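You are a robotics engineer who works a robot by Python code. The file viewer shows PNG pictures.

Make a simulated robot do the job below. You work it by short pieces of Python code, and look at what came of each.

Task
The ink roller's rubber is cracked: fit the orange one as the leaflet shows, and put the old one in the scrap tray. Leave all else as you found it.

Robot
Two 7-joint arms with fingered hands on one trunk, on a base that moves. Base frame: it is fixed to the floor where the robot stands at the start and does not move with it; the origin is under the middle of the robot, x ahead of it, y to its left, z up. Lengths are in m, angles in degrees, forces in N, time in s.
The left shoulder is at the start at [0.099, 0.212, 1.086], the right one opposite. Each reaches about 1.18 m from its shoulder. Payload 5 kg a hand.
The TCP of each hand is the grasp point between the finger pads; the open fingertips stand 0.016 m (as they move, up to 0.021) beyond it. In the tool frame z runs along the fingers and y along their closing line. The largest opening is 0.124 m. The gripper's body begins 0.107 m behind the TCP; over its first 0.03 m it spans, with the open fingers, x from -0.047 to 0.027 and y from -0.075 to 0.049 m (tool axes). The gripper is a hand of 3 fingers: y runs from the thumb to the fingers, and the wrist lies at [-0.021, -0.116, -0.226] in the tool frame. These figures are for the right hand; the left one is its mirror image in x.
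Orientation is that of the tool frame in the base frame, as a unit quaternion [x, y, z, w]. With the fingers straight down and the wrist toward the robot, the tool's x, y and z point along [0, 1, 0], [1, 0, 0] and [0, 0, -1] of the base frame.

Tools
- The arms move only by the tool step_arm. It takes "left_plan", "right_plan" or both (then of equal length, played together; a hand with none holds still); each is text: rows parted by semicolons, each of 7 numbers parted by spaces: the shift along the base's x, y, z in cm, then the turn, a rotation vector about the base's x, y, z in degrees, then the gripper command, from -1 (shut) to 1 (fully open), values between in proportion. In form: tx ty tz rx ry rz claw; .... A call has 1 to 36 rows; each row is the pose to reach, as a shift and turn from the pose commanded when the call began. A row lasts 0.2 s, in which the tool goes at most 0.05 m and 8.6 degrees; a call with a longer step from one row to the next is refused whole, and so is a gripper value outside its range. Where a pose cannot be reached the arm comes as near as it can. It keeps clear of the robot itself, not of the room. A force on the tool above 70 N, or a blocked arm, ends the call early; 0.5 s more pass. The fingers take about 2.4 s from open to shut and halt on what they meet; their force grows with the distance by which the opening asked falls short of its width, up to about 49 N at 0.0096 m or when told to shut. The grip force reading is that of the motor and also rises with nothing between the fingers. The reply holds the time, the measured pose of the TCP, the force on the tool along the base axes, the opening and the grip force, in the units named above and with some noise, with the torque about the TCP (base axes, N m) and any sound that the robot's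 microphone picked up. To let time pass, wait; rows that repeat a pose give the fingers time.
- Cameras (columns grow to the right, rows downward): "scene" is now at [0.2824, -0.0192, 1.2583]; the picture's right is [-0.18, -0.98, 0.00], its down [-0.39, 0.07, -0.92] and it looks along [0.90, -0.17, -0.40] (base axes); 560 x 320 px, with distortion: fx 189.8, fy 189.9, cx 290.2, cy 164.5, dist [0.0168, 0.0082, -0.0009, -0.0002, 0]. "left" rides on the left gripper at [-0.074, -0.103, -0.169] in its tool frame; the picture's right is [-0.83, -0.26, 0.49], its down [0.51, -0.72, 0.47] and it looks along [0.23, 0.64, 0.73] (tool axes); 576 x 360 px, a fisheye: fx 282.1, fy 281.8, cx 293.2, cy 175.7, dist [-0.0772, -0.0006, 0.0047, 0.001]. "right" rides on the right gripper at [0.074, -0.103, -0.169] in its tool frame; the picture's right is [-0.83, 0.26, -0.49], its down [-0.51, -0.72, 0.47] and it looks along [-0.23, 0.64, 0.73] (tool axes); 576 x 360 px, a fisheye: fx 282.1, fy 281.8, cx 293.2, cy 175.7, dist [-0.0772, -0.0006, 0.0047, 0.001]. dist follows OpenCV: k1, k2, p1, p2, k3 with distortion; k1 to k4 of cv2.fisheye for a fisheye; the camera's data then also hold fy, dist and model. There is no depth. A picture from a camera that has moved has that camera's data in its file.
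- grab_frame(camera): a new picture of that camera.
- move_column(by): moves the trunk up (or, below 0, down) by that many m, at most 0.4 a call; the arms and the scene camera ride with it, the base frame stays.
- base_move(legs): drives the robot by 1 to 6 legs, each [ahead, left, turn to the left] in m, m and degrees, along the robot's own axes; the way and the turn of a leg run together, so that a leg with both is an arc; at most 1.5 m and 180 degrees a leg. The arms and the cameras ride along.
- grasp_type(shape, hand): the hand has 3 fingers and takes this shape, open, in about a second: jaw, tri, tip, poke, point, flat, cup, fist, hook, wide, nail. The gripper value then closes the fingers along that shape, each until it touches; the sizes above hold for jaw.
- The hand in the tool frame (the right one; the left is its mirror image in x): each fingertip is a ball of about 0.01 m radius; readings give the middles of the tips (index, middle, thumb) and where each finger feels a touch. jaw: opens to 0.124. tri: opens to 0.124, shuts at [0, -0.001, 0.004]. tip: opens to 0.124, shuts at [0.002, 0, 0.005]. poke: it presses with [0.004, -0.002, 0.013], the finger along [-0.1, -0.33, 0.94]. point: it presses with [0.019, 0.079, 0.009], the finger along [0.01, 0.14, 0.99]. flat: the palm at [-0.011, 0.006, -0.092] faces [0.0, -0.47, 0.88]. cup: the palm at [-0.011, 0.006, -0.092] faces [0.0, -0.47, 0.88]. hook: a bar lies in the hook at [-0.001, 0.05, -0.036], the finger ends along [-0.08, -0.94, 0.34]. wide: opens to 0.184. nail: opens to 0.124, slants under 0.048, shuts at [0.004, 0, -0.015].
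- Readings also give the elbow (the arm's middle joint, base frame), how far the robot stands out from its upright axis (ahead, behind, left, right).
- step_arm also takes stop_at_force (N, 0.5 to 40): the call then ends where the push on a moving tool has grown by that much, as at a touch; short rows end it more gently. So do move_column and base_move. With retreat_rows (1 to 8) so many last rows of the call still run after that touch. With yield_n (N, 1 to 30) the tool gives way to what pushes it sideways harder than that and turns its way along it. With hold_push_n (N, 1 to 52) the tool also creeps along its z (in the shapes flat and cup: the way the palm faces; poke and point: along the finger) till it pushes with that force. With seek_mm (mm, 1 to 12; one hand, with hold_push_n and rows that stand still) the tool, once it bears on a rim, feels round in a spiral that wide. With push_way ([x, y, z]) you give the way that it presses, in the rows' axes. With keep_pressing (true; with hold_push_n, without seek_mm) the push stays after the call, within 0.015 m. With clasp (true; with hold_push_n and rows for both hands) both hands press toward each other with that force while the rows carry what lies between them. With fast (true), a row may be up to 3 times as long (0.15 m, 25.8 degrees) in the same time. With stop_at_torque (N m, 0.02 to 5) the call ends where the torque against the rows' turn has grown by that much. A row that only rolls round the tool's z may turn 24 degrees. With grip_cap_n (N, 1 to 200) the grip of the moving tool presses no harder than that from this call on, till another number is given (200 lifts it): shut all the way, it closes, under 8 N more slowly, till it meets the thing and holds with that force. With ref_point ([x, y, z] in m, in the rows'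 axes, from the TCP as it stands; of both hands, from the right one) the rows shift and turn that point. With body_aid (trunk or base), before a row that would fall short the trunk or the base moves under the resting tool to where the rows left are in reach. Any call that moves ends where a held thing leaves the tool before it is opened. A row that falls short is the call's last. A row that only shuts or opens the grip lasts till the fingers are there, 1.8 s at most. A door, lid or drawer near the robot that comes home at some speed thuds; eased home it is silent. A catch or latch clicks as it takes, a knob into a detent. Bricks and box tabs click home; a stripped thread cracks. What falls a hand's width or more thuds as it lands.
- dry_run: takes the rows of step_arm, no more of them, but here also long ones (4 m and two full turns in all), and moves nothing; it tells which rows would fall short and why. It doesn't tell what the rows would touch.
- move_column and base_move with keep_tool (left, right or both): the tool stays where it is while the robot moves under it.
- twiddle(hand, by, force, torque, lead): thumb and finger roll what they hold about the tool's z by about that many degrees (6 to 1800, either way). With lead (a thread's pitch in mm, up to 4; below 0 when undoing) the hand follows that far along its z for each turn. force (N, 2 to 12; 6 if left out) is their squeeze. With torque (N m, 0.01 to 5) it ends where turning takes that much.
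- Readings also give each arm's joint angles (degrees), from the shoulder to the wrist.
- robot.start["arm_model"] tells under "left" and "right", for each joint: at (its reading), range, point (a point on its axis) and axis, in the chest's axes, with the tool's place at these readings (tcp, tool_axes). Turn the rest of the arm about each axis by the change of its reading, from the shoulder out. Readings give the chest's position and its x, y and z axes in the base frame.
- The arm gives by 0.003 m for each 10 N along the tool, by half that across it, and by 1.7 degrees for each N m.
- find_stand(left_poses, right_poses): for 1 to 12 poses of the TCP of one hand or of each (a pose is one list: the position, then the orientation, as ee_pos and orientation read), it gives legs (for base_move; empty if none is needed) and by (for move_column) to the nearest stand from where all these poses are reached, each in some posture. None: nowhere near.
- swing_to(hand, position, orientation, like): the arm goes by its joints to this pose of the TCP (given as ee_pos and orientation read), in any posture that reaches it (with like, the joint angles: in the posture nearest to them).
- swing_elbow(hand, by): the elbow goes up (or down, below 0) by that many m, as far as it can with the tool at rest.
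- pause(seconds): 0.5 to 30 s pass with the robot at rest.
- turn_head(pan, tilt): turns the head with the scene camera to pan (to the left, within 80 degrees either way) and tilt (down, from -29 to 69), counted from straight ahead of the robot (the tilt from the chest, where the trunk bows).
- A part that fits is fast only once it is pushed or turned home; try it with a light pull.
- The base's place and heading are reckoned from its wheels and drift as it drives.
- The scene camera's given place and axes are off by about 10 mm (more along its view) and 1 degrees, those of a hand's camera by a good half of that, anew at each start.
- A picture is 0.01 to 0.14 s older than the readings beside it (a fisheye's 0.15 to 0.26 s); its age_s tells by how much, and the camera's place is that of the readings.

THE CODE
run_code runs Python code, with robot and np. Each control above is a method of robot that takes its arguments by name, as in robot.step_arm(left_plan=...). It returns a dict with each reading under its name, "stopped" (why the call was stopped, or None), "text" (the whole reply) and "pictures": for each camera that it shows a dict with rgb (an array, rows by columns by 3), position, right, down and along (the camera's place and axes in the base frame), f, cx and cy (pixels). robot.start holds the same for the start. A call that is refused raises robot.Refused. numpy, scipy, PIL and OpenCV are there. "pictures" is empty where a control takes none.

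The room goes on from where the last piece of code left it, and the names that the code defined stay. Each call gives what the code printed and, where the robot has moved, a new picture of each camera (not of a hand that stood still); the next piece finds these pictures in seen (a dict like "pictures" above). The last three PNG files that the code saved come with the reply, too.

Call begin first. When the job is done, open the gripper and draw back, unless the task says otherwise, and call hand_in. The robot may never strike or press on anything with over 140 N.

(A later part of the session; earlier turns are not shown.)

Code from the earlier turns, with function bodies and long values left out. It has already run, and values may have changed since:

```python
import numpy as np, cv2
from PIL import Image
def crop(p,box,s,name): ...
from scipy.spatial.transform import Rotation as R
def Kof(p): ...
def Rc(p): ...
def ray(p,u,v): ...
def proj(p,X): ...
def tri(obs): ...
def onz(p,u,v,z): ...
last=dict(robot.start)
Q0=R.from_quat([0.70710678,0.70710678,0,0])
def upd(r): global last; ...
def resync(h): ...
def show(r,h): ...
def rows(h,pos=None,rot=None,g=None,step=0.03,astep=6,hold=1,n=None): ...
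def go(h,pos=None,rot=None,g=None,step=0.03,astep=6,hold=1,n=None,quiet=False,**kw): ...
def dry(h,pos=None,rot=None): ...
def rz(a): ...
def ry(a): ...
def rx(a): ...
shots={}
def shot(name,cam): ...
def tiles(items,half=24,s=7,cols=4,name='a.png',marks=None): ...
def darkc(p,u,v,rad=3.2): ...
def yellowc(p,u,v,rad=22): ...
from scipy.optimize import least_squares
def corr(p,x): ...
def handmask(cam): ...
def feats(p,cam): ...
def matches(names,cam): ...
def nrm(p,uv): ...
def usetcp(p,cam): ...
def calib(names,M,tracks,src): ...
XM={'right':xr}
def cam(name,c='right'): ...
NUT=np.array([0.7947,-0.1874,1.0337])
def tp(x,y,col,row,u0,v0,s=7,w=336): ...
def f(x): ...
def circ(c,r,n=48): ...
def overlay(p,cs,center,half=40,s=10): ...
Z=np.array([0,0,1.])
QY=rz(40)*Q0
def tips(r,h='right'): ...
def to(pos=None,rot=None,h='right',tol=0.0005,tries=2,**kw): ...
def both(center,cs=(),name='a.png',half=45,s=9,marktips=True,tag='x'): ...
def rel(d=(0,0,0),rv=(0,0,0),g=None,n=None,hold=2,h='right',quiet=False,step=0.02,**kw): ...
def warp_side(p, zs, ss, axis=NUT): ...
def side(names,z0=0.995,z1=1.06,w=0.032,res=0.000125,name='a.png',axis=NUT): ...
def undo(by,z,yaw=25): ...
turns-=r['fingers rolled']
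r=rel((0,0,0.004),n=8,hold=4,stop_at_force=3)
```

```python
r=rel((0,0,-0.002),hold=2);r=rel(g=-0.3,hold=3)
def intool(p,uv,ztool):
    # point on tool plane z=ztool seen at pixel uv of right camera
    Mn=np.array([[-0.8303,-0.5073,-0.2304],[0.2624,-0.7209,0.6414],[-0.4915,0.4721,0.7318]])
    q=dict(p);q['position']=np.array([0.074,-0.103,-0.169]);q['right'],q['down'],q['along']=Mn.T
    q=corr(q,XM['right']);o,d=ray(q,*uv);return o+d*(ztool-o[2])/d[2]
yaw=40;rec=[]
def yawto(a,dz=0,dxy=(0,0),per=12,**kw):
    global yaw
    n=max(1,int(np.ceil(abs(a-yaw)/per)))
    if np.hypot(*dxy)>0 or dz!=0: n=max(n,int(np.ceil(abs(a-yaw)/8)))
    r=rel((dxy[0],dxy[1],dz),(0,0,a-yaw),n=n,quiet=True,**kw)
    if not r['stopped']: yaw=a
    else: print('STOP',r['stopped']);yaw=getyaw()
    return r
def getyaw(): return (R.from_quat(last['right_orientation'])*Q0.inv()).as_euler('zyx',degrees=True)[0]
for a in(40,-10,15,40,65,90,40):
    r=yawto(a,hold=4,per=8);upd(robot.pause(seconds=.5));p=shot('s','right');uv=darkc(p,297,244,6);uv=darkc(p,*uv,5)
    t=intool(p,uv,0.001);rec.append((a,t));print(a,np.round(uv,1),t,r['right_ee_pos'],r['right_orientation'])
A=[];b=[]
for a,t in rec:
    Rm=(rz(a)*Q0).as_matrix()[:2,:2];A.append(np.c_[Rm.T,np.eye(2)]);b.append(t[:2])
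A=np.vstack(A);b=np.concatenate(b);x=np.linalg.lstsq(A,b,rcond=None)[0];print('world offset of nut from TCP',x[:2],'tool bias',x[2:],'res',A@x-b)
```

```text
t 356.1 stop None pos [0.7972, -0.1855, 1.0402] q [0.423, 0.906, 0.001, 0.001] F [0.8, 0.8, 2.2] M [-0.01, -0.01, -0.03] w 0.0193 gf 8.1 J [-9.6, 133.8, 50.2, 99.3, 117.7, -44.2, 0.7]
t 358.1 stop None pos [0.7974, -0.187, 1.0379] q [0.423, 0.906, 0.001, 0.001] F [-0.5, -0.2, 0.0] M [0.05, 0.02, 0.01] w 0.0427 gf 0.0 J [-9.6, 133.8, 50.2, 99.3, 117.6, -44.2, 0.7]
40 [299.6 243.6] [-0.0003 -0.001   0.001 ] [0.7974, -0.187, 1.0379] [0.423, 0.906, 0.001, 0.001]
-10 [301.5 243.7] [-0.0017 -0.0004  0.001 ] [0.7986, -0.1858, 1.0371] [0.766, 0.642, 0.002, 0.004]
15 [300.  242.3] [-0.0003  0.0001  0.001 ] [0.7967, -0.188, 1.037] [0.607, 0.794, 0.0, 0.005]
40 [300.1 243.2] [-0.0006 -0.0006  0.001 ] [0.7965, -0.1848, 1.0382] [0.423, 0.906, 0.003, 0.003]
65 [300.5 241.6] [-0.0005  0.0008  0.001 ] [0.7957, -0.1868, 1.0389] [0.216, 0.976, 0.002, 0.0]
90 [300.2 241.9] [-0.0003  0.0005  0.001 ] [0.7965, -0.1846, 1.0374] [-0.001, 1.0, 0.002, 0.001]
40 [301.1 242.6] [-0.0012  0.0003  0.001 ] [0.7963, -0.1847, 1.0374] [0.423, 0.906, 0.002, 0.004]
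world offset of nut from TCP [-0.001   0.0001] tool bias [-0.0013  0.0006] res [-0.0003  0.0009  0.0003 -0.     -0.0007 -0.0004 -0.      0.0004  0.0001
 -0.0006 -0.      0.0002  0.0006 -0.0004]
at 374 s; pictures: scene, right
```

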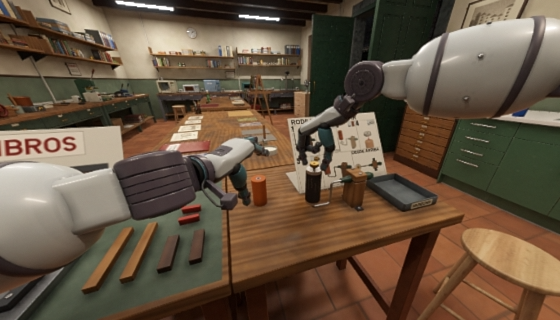

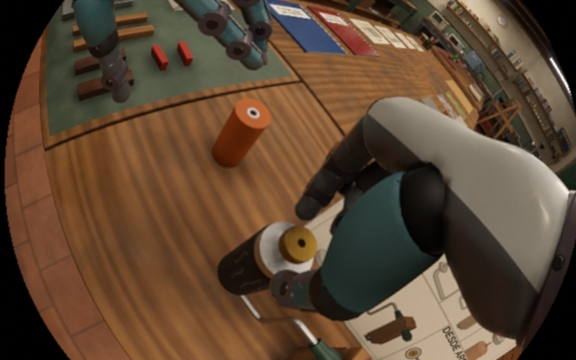

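```python
rel((-0.0008,0,0.0008),quiet=True)
def mf():
    r=upd(robot.pause(seconds=0.6));return np.array(r['right_mean force'])
def holepx():
    p=shot('s','right');uv=darkc(p,299,243,6);return np.round(darkc(p,*uv,5),1)
mine=0
def stroke_undo():
    global mine
    yawto(-10,hold=1)
    r=rel(g=-1,hold=3,grip_cap_n=8,quiet=True);f0=mf();h0=holepx()
    r=yawto(80,per=10,hold=2);mine+=90
    f1=mf();m1=last['right_moment']
    rel((0,0,0.003),n=3,quiet=True);f2=mf();h2=holepx()
    print(mine,'F grip',f0,'turned',f1,m1[2],'pull',f2,'px',h0,h2,'w',last['right_gripper_width'],last['right_ee_pos'])
    if f2[2]>-1.0: return True
    rel((0,0,-0.00275),n=2,quiet=True);rel(g=-0.35,hold=2,quiet=True);return False
for i in range(4):
    off=stroke_undo()
    if off: break
print(off)
if not off: yawto(40)
upd(robot.pause(seconds=.5));shot('t7','left');side(['t5left','t7'])
```

```text
90 F grip [ 2.2  -0.63  0.37] turned [-4.17  0.32 -0.18] -0.1 pull [-2.97  0.08 -2.5 ] px [300.8 242.7] [299.3 244.3] w 0.0199 [0.7959, -0.185, 1.0402]
180 F grip [ 0.18 -0.03 -0.21] turned [-3.    1.45  0.2 ] -0.04 pull [-0.17  1.76 -0.43] px [299.9 242.9] [300.1 244. ] w 0.0204 [0.7949, -0.1863, 1.0425]
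True
at 397 s; pictures: scene, right, a.png
```

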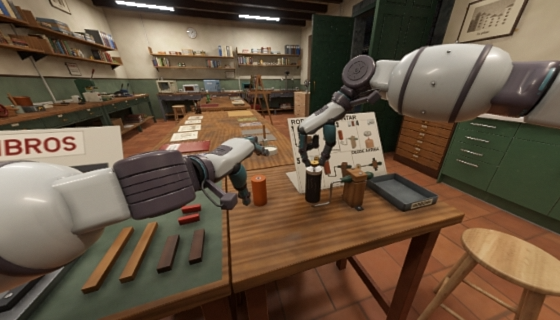

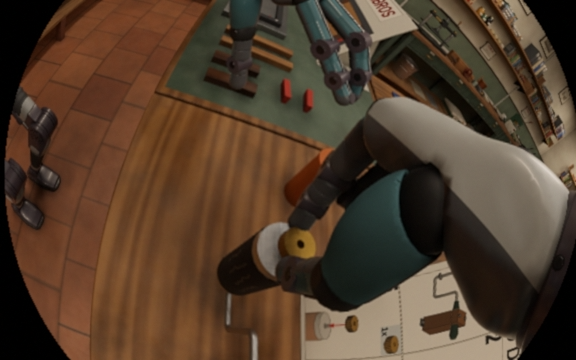

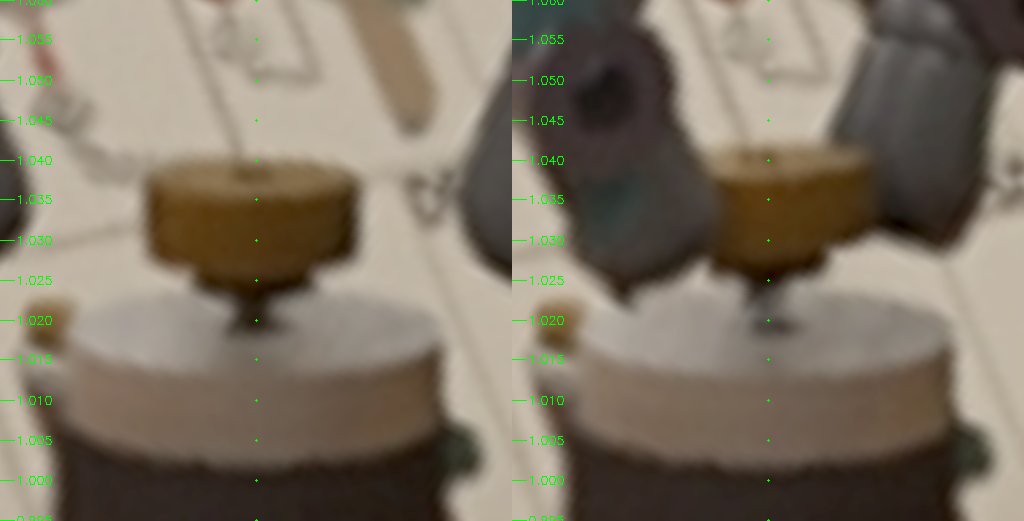

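```python
r=rel((0,0.0005,0.004),n=4,hold=3,stop_at_force=4);print(mf())
if not r['stopped']:
    r=rel((0,0,0.014),n=7,hold=3,stop_at_force=4);print(mf())
both(NUT+Z*.01,[],name='b.png',tag='t8');side(['t7','t8left'],z1=1.07)
```

```text
t 398.9 stop None pos [0.7958, -0.1861, 1.0452] q [0.088, 0.996, 0.002, 0.001] F [0.5, 0.4, -1.2] M [0.03, -0.02, 0.01] w 0.0194 gf 8.1 J [-30.2, 132.8, 76.6, 84.9, 131.8, -68.8, -47.2]
[-0.54  1.26 -0.93]
t 401.4 stop stopped in row 7 (right hand): the held thing left the tool; the commanded pose is now the measured one pos [0.7942, -0.187, 1.0575] q [0.088, 0.996, 0.002, 0.001] F [-1.0, -0.7, 1.0] M [-0.02, 0.01, 0.01] w 0.0122 gf 4.5 J [-29.4, 133.1, 76.8, 84.5, 132.2, -69.7, -46.8]
[ 0.14 -0.54  1.54]
at 403 s; pictures: scene, right, b.png, a.png
```

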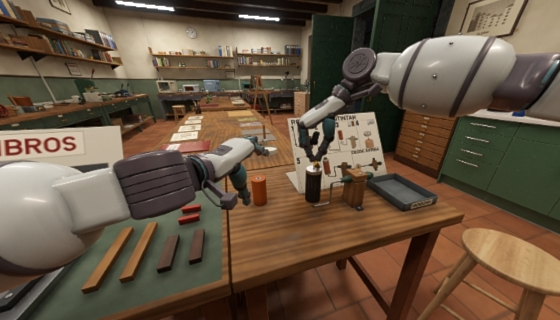

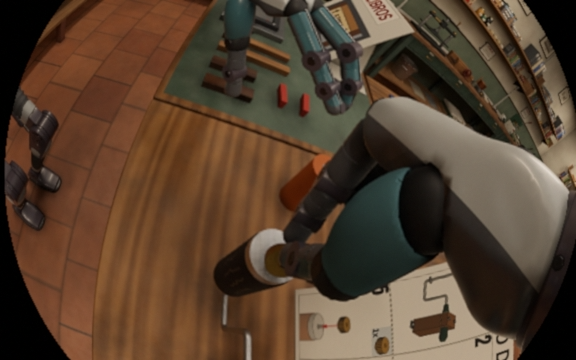

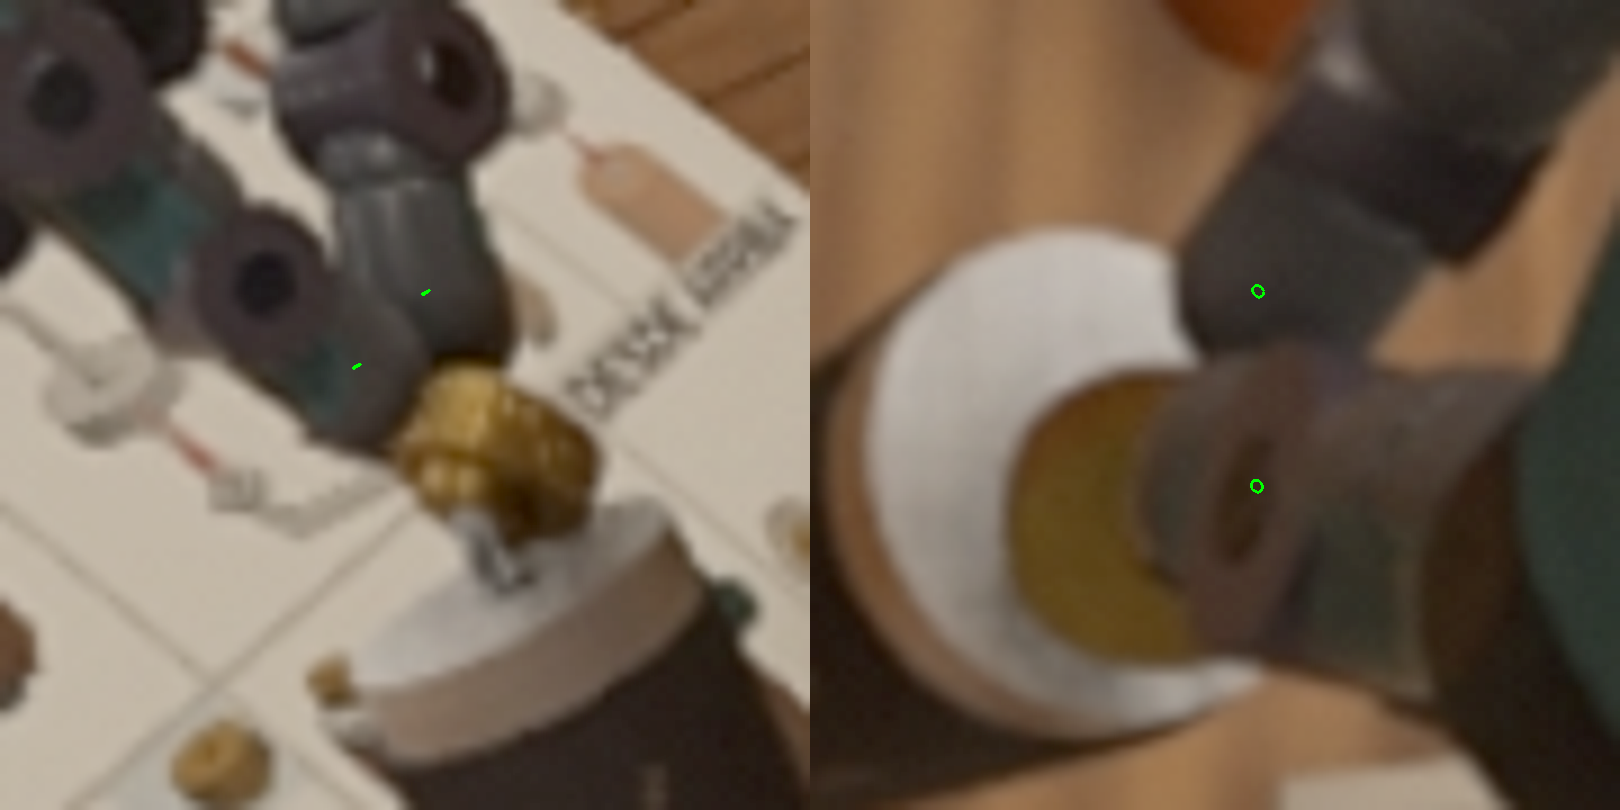

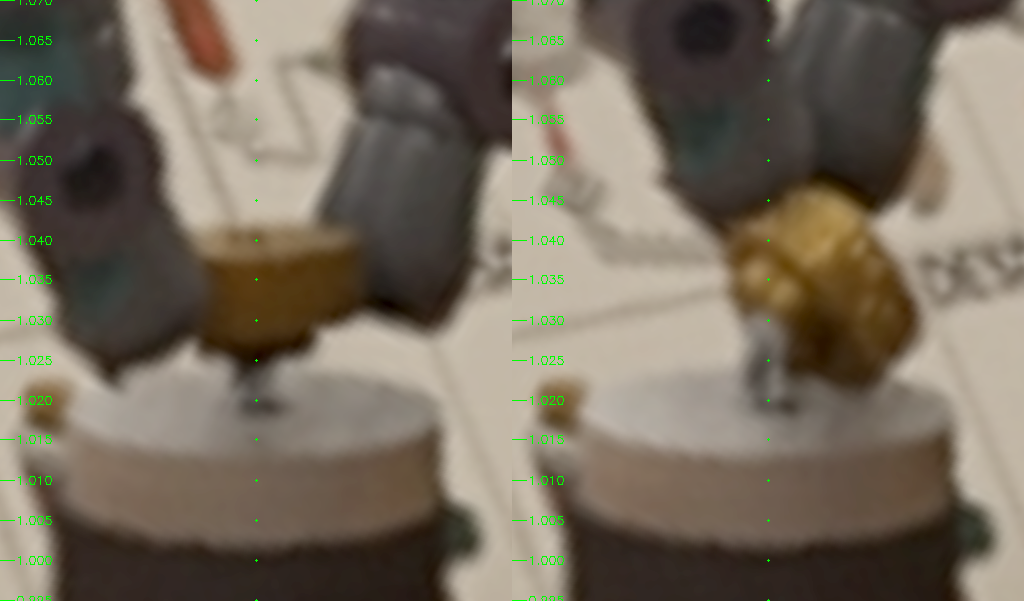

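```python
print({k:v for k,v in last.items() if k.startswith('right')})
print(tips(last))
Rt=R.from_quat(last['right_orientation'])
for t in last.get('right_touch',[]):
    if t is not None: print('touch',np.array(last['right_ee_pos'])+Rt.apply(t))
def avgshot(name,c,n=6):
    ims=[]
    for i in range(n): p=shot(name,c);ims.append(p['rgb'].astype(float))
    p['rgb']=np.mean(ims,0).round().astype(np.uint8);return p
avgshot('nl','left');avgshot('nr','right')
def zoom(p,u0,v0,w,h,s,g=0.7):
    im=np.array(Image.fromarray(p['rgb']).crop((u0,v0,u0+w,v0+h)).resize((w*s,h*s),Image.LANCZOS));return (255*(im/255.)**g).astype(np.uint8)
Image.fromarray(np.hstack([zoom(shots['nl'],375,95,60,60,14),zoom(shots['nr'],245,225,60,60,14)])).save('a.png')
```

```text
{'right_ee_pos': [0.7943, -0.1869, 1.0577], 'right_orientation': [0.088, 0.996, 0.002, 0.001], 'right_contact_force': [0.4, -1.5, 1.7], 'right_mean force': [-0.76, -1.07, 2.09], 'right_moment': [-0.06, -0.01, 0.0], 'right_gripper_width': 0.0039, 'right_grasp_force': 4.6, 'right_shape': 'tip', 'right_fingertips': [[0.0041, 0.006, 0.0045], [-0.0119, -0.0036, -0.0646], [0.0001, -0.0111, 0.0023]], 'right_touch': [None, None, [0.0005, -0.0053, 0.0065]], 'right_joint angles': [-29.3, 133.1, 76.8, 84.4, 132.2, -69.7, -46.8], 'right_elbow': [0.4238, -0.5347, 1.2232]}
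[[ 0.7913 -0.1803  1.0532]
 [ 0.8052 -0.1928  1.1223]
 [ 0.7923 -0.1978  1.0554]]
touch [ 0.7929 -0.192   1.0512]
at 403 s; pictures: a.png
```

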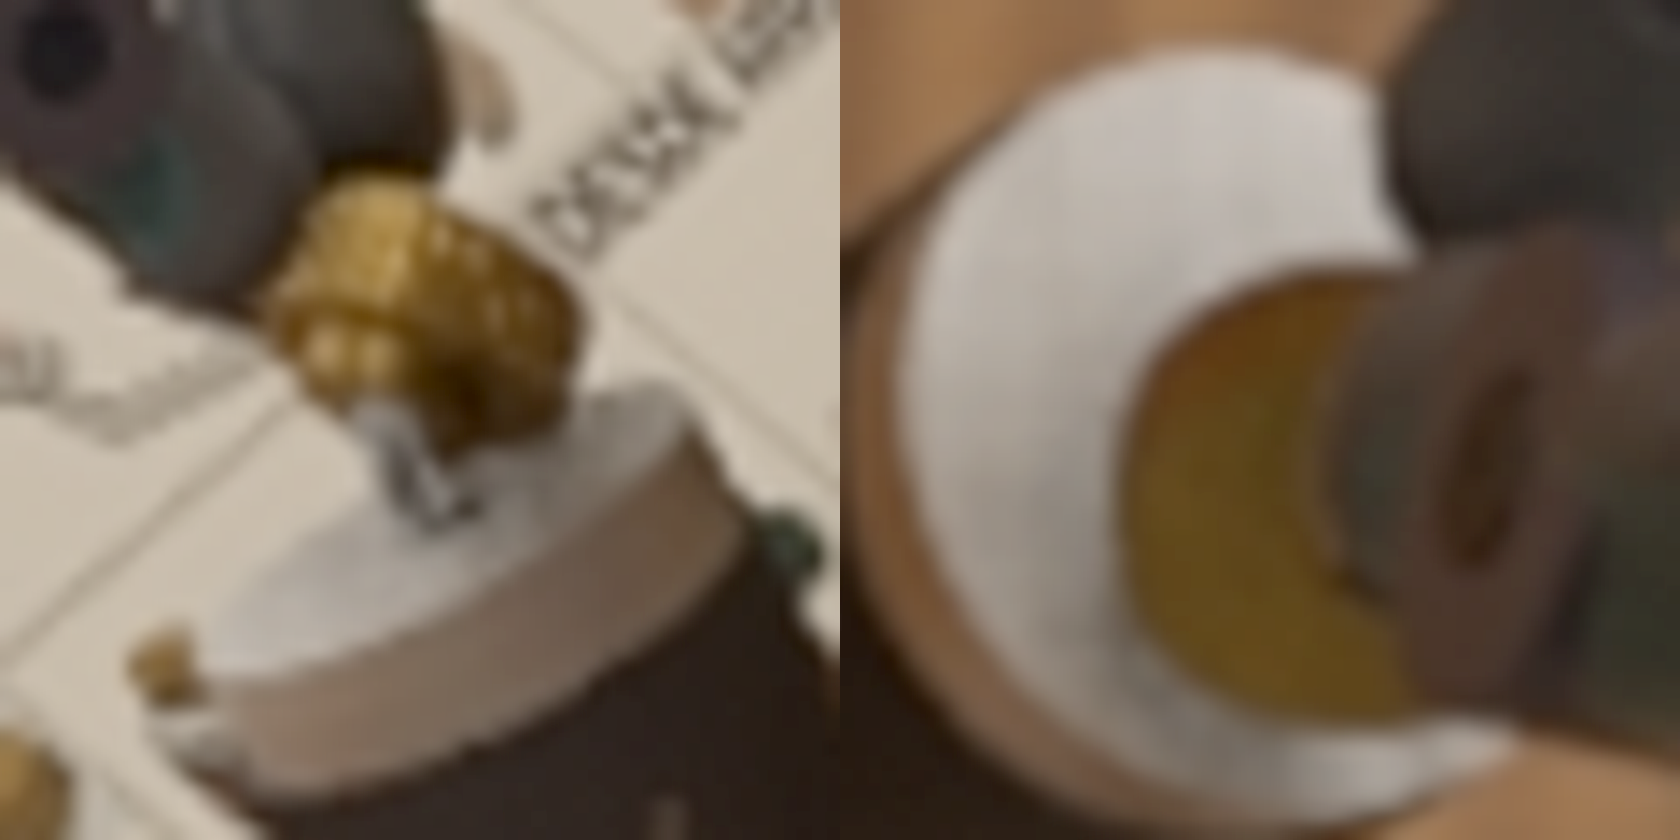

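```python
def nutpts(c,n,N=60):
    n=np.array(n)/np.linalg.norm(n);e1=np.cross(n,[0,0,1.]);e1=e1/np.linalg.norm(e1) if np.linalg.norm(e1)>1e-6 else np.array([1.,0,0]);e2=np.cross(n,e1)
    a=np.linspace(0,2*np.pi,N,endpoint=False);ring=np.outer(np.cos(a),e1)+np.outer(np.sin(a),e2)
    return [c+ring*.013,c-n*.010+ring*.013,c-n*.010+ring*.0075,c-n*.0135+ring*.0075,c+ring*.003]
def hulld(p,X,pts):
    uv=proj(p,X).astype(np.float32);h=cv2.convexHull(uv*50)
    return np.array([cv2.pointPolygonTest(h,(float(a*50),float(b*50)),True)/50 for a,b in pts])
Lp=[(x/14-.5+375,y/14-.5+95) for x,y in[(365,173),(430,188),(500,235),(565,290),(583,330),(570,405),(510,445),(268,315),(305,215)]]
Rp=[((x-840)/14-.5+245,y/14-.5+225) for x,y in[(1400,266),(1290,270),(1200,312),(1148,375),(1122,480),(1128,600),(1170,672),(1260,722),(1400,727)]]
pl=cam('nl','left');pr=cam('nr','right')
def nv(x): return np.array([np.sin(x[3])*np.cos(x[4]),np.sin(x[3])*np.sin(x[4]),np.cos(x[3])])
def f(x):
    X=np.vstack(nutpts(x[:3],nv(x))[:2]);return np.r_[hulld(pl,X,Lp),hulld(pr,X,Rp)]
s=least_squares(f,[0.785,-0.195,1.038,0.8,np.radians(-125)],diff_step=None,x_scale=[.001]*3+[.05]*2,jac=lambda x:np.array([(f(x+d)-f(x-d))/(2*d.sum()) for d in np.diag([2e-4]*3+[.01]*2)]).T)
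print(s.x[:3],np.degrees(s.x[3:]),s.fun)
def draw(p,Xs,u0,v0,w,h,sc,col=(0,255,0)):
    im=zoom(p,u0,v0,w,h,sc)
    for X in Xs:
        for m in proj(p,X): cv2.circle(im,(int((m[0]-u0+.5)*sc),int((m[1]-v0+.5)*sc)),1,col,-1)
    return im
AX=np.array([0.7950,-0.1872,0])
Xs=nutpts(s.x[:3],nv(s.x))+[circ(AX+Z*1.018,.0235),circ(AX+Z*1.030,.003,12)]
Image.fromarray(np.hstack([draw(pl,Xs,375,95,60,60,14),draw(pr,Xs,245,225,60,60,14)])).save('a.png')
X=np.vstack(Xs[:4]);print('lowest',X[X[:,2].argmin()],'highest',X[X[:,2].argmax()])
```

```text
[ 0.7918 -0.1961  1.0375] [  37.6373 -165.0698] [-1.4063 -0.6535  1.1287  0.5093 -1.0553 -0.7192  0.2283  0.9822  0.8258
 -0.4041 -0.0968 -0.0044  0.4648  1.3278  0.0785 -0.7028 -0.0684  1.1115]
lowest [ 0.7877 -0.1972  1.0217] highest [ 0.8017 -0.1935  1.0455]
at 403 s; pictures: a.png
```

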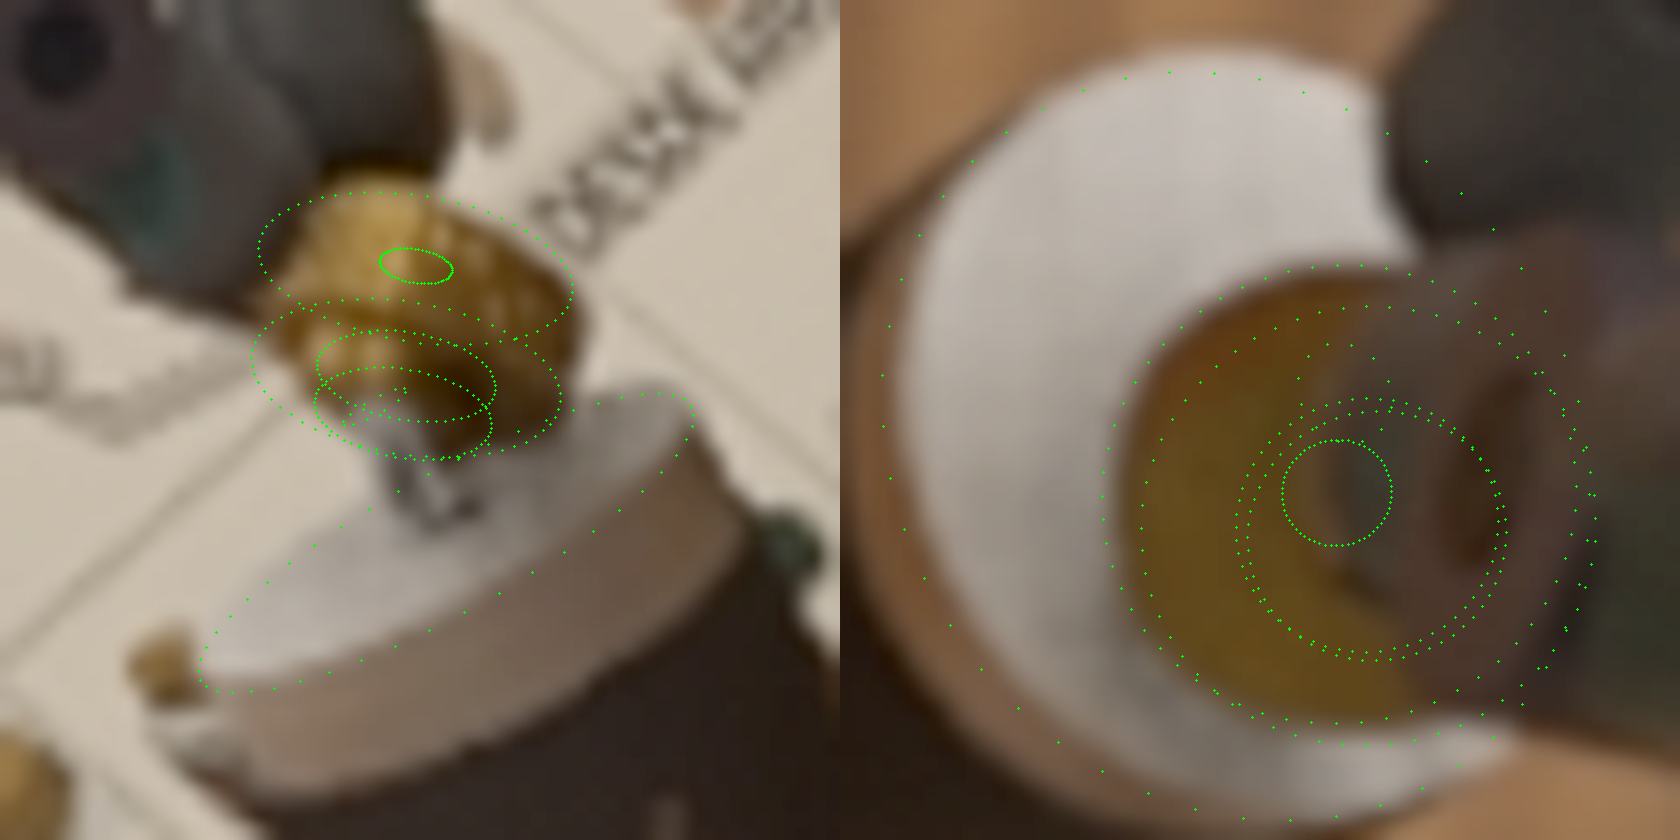

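```python
Lp=[(x/14-.5+375,y/14-.5+95) for x,y in[(365,173),(430,190),(500,237),(565,290),(583,330),(570,405),(530,440),(268,315),(285,260),(310,205)]]
def f(x):
    X=np.vstack(nutpts(x[:3],nv(x))[:2]);return np.r_[hulld(pl,X,Lp),hulld(pr,X,[(a+x[5],b+x[6]) for a,b in Rp]),(x[5]+1)/1,(x[6]-1)/1]
best=[]
for t in(0.8,1.0,1.2):
  for a in(-100,-120,-140):
    s=least_squares(f,[0.786,-0.199,1.038,t,np.radians(a),-1,1],x_scale=[.001]*3+[.05]*2+[1,1],jac=lambda x:np.array([(f(x+d)-f(x-d))/(2*d.sum()) for d in np.diag([2e-4]*3+[.01]*2+[.2,.2])]).T)
    best.append((s.cost,s.x));print(round(s.cost,2),s.x[:3],np.degrees(s.x[3:5]),s.x[5:])
x=min(best,key=lambda b:b[0])[1];NC,NN=x[:3],nv(x)
Xs=nutpts(NC,NN)+[circ(AX+Z*1.018,.0235),circ(AX+Z*1.030,.003,12)]
Image.fromarray(np.hstack([draw(pl,Xs,375,95,60,60,14),draw(pr,Xs,245,225,60,60,14)])).save('a.png')
X=np.vstack(Xs[:4]);print('lowest',X[X[:,2].argmin()],'highest',X[X[:,2].argmax()])
```

```text
1.97 [ 0.7925 -0.2007  1.0361] [  59.4508 -106.8209] [-1.4693  1.3393]
1.97 [ 0.7925 -0.2007  1.0361] [  59.4611 -106.8452] [-1.4707  1.3373]
1.56 [ 0.7901 -0.1978  1.0351] [  62.7078 -156.8599] [-1.4614  1.2931]
1.97 [ 0.7925 -0.2007  1.0361] [  59.4584 -106.8428] [-1.4707  1.337 ]
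1.97 [ 0.7925 -0.2007  1.0361] [  59.4587 -106.8397] [-1.4704  1.3374]
1.56 [ 0.7901 -0.1978  1.0351] [  62.6936 -156.8013] [-1.4636  1.294 ]
2.14 [ 0.7926 -0.2006  1.0355] [  63.4492 -107.2228] [-1.2786  1.164 ]
2.14 [ 0.7927 -0.2006  1.0355] [  63.4015 -107.1693] [-1.2753  1.1672]
1.56 [ 0.7901 -0.1978  1.0351] [  62.7015 -156.8387] [-1.4622  1.2935]
lowest [ 0.7928 -0.1966  1.0189] highest [ 0.7955 -0.1954  1.0466]
at 403 s; pictures: a.png
```

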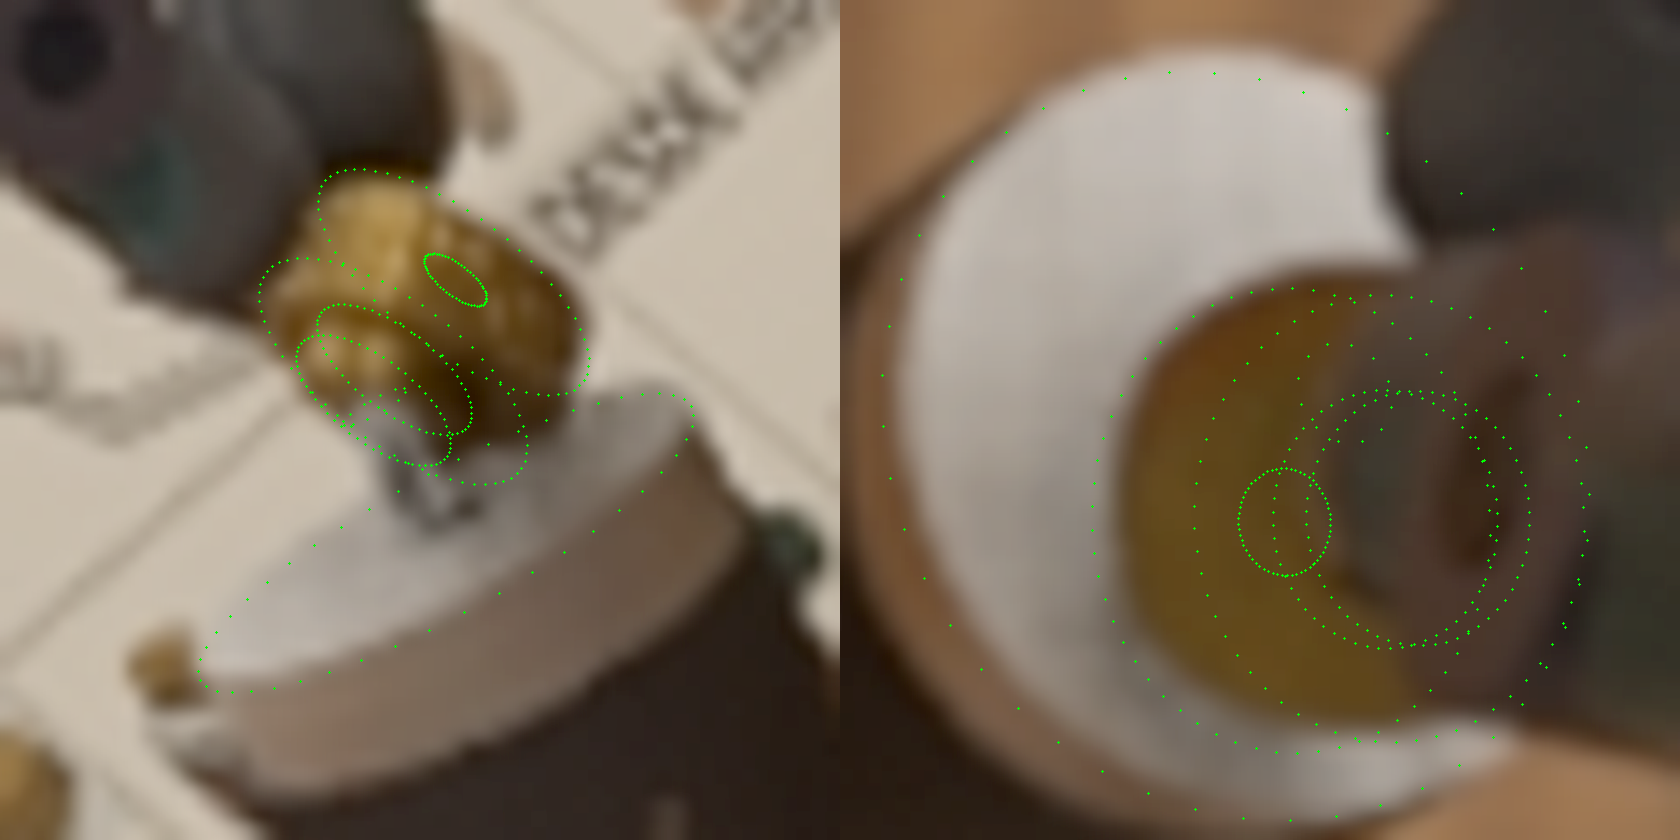

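```python
L_OLD=(np.array(last['left_ee_pos']),R.from_quat(last['left_orientation']))
resync('left');tq=rz(2)*ry(-42)*Q0
dry('left',[0.755,-0.07,1.02],tq)
r=go('left',[0.755,-0.07,1.02],tq,step=0.01,astep=4,hold=4);print(r['left_elbow'],r['right_mean force'],r['right_gripper_width'],r.get('right_touch'))
upd(robot.pause(seconds=.5));avgshot('nl2','left');avgshot('nr2','right')
pl2=cam('nl2','left');u,v=proj(pl2,AX+Z*1.03)[0];print(u,v)
Image.fromarray(np.hstack([zoom(pl2,int(u)-35,int(v)-35,70,70,12),zoom(shots['nr2'],240,220,70,70,12)])).save('a.png')
```

```text
every row is in reach
left fingertips at the last pose, as now bent (base frame): [[0.811, -0.077, 1.066], [0.812, -0.052, 1.066], [0.703, -0.072, 0.971]]
t 405.5 stop None pos [0.7555, -0.0693, 1.0215] q [0.65, 0.67, 0.259, 0.25] F [0.4, -0.8, 0.1] M [0.0, -0.01, 0.0] w 0.1235 gf 0.1 J [122.1, 25.1, -82.2, 123.8, 9.9, -101.4, 84.8]
[0.5463, 0.3831, 1.0547] [-0.1, -0.53, 1.98] 0.0039 [None, None, [0.001, -0.0039, 0.0074]]
401.65588882293525 127.75503846700909
at 406 s; pictures: scene, left, a.png
```

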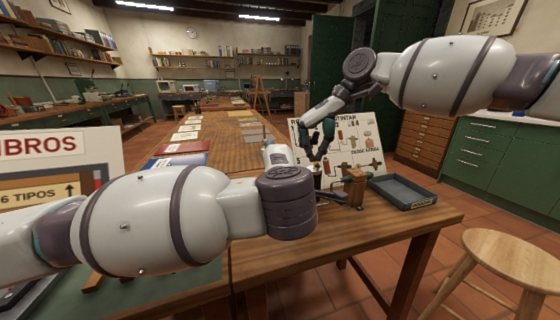

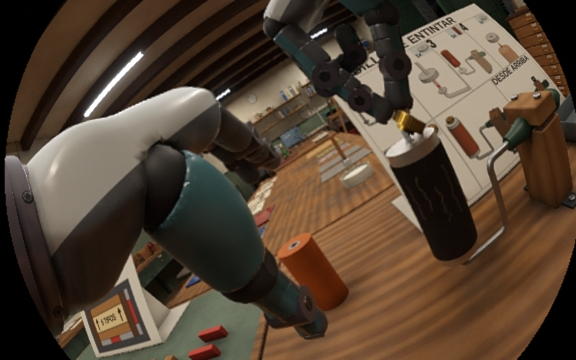

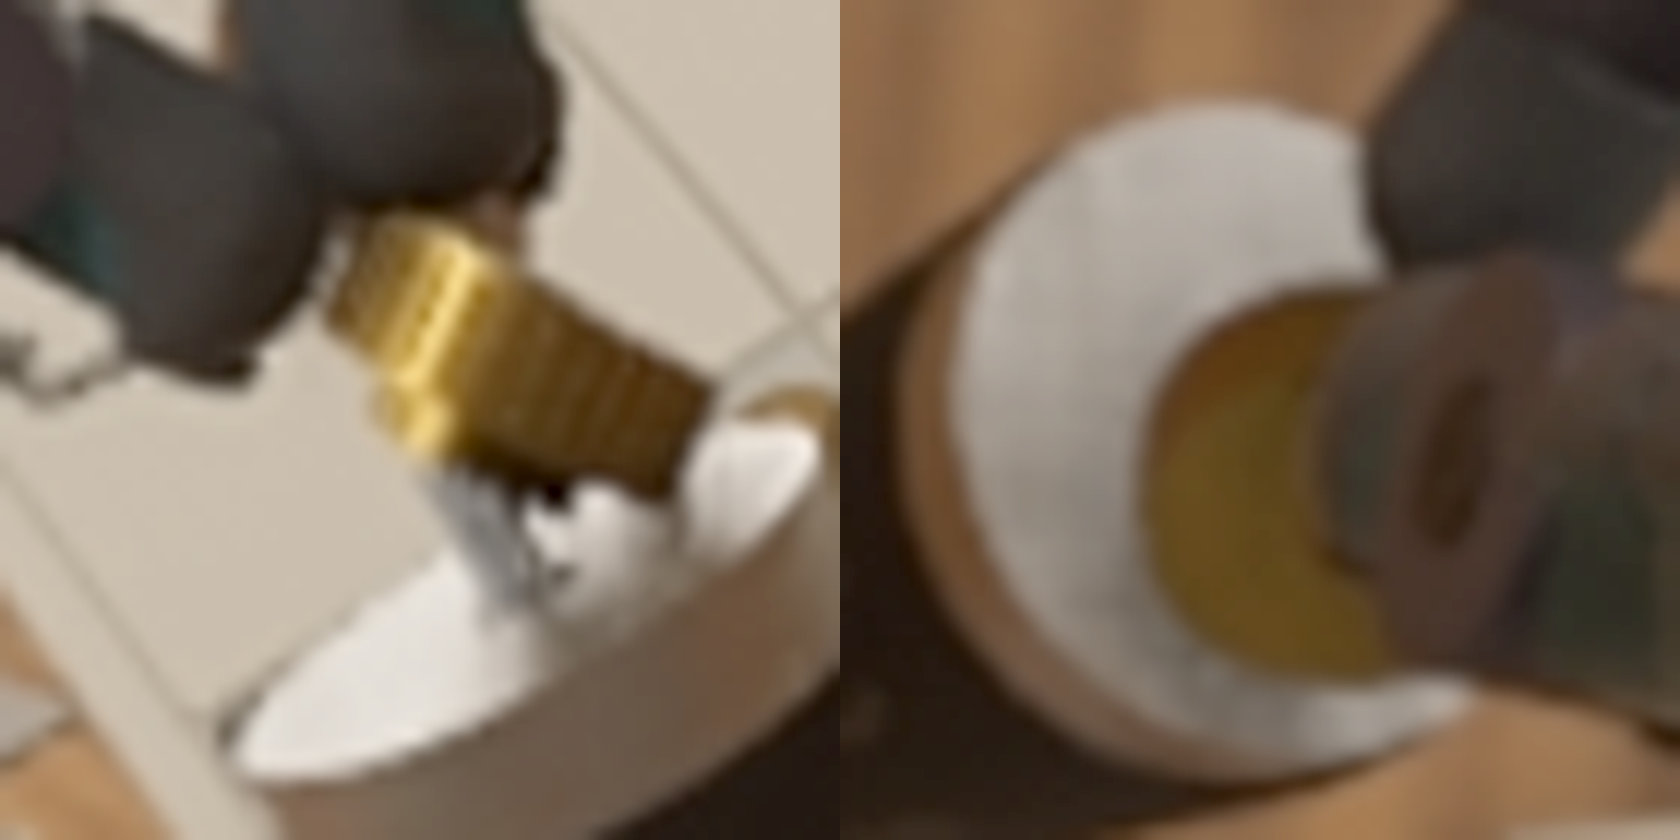

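```python
fr=[]
for i in range(6):
    r=rel((0,0,0.001),n=2,hold=2,quiet=True);F=mf();p=shot('s','left');fr.append(zoom(p,372,95,64,64,8));print(F,r['stopped'],last.get('right_touch'),last['right_gripper_width'])
Image.fromarray(np.vstack([np.hstack(fr[:3]),np.hstack(fr[3:])])).save('a.png')
```

```text
[-0.42 -0.79  1.91] None [None, None, [0.001, -0.0044, 0.0066]] 0.0039
[ 0.24 -0.41  0.75] None None 0.0024
[-0.09 -0.16 -0.19] None None 0.0
[ 0.4  -0.02  0.09] None None 0.0
[-0.02  0.16  0.02] None None 0.0
[-0.1  -0.26  0.22] None None 0.0
at 417 s; pictures: scene, right, a.png
```

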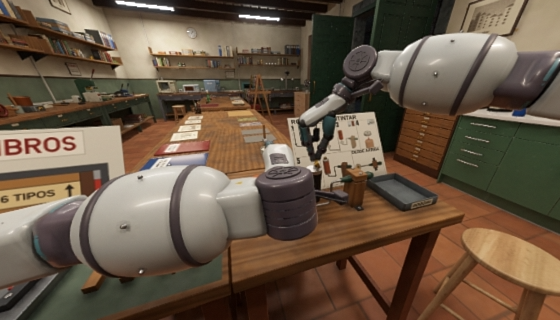

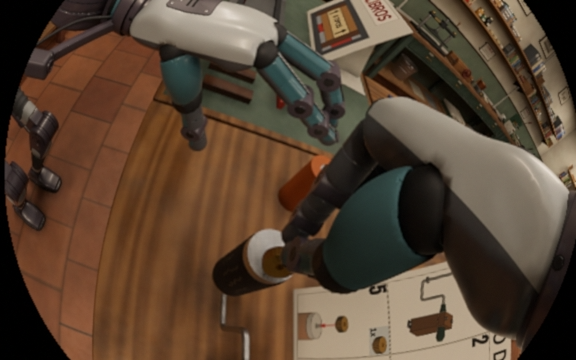

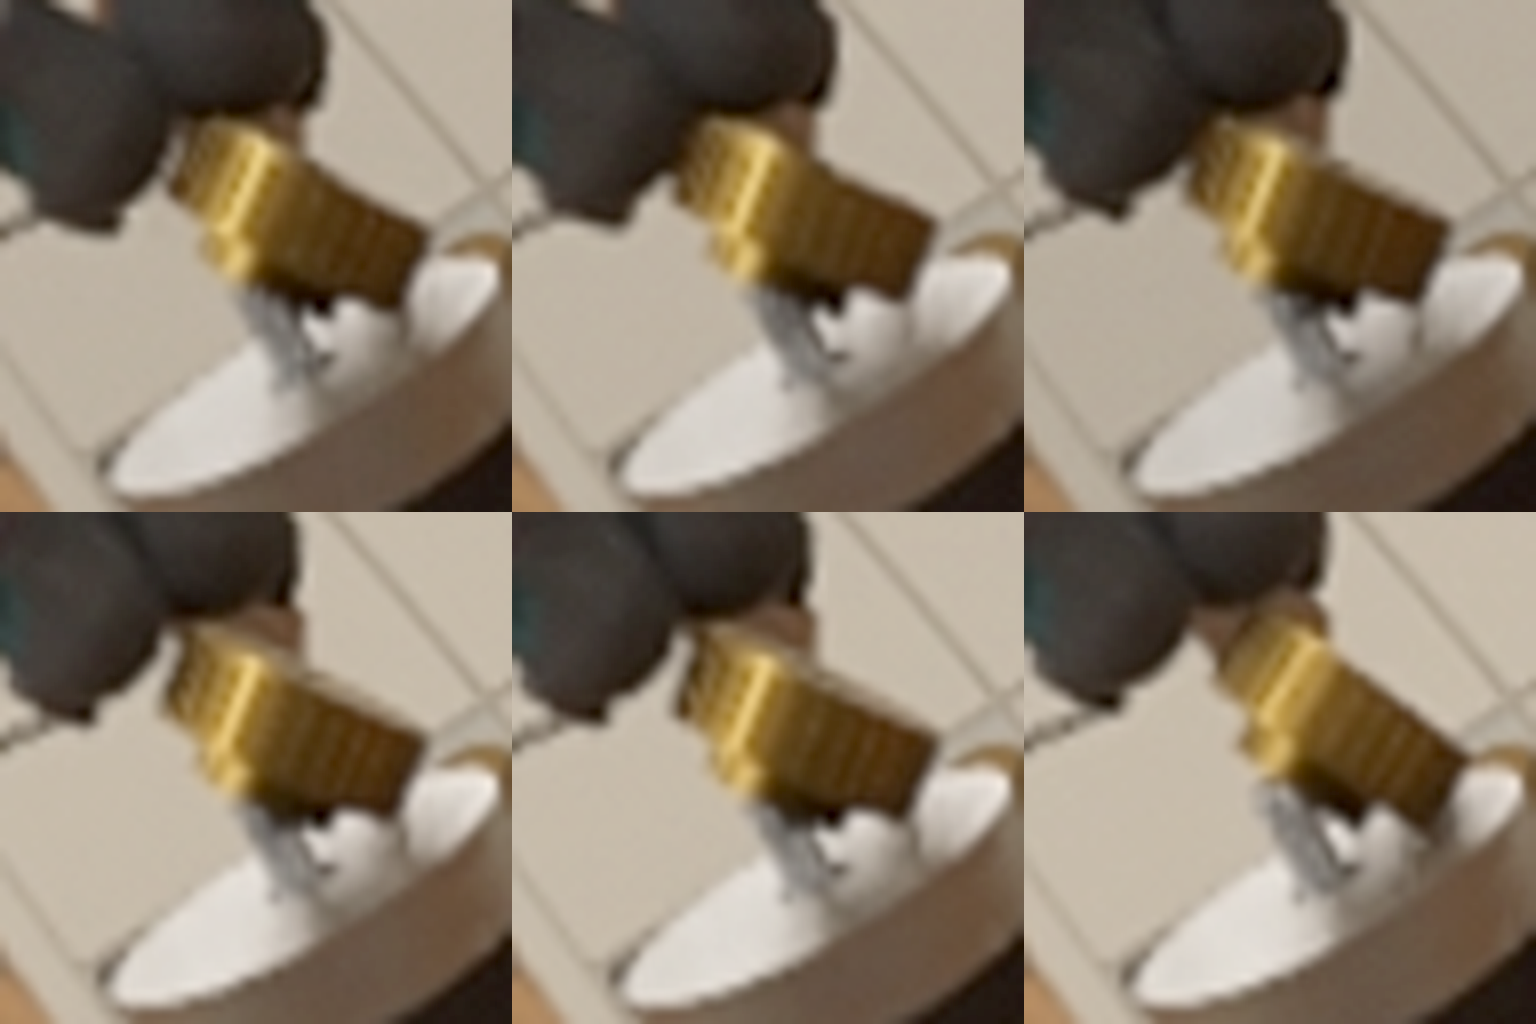

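```python
fr=[zoom(shot('s','left'),372,95,64,64,8)]
r=rel((0,0,0.02),n=4,hold=1);fr.append(zoom(shot('s','left'),372,95,64,64,8))
r=rel((0,0,0.005),g=-0.2,hold=3);fr.append(zoom(shot('s','left'),372,95,64,64,8))
upd(robot.pause(seconds=.5));avgshot('nl3','left');avgshot('nr3','right')
Image.fromarray(np.hstack(fr)).save('b.png')
pr=cam('nr3');u,v=proj(pr,AX+Z*1.03)[0];print(u,v)
Image.fromarray(np.hstack([zoom(shots['nl3'],372,95,70,70,12),zoom(pr,int(u)-35,int(v)-35,70,70,12)])).save('a.png')
```

```text
t 417.9 stop None pos [0.7952, -0.186, 1.0823] q [0.088, 0.996, 0.002, 0.001] F [0.6, 0.2, 0.1] M [0.01, 0.01, 0.0] w 0.0 gf 7.7 J [-27.8, 133.7, 77.2, 83.0, 133.1, -71.6, -46.5]
t 419.0 stop None pos [0.7943, -0.187, 1.086] q [0.088, 0.996, 0.002, 0.001] F [-0.1, 0.0, -0.9] M [-0.01, -0.02, -0.02] w 0.0479 gf 0.0 J [-27.5, 133.9, 77.3, 82.9, 133.2, -71.9, -46.3]
267.82472015732645 260.8226398074687
at 419 s; pictures: scene, right, b.png, a.png
```

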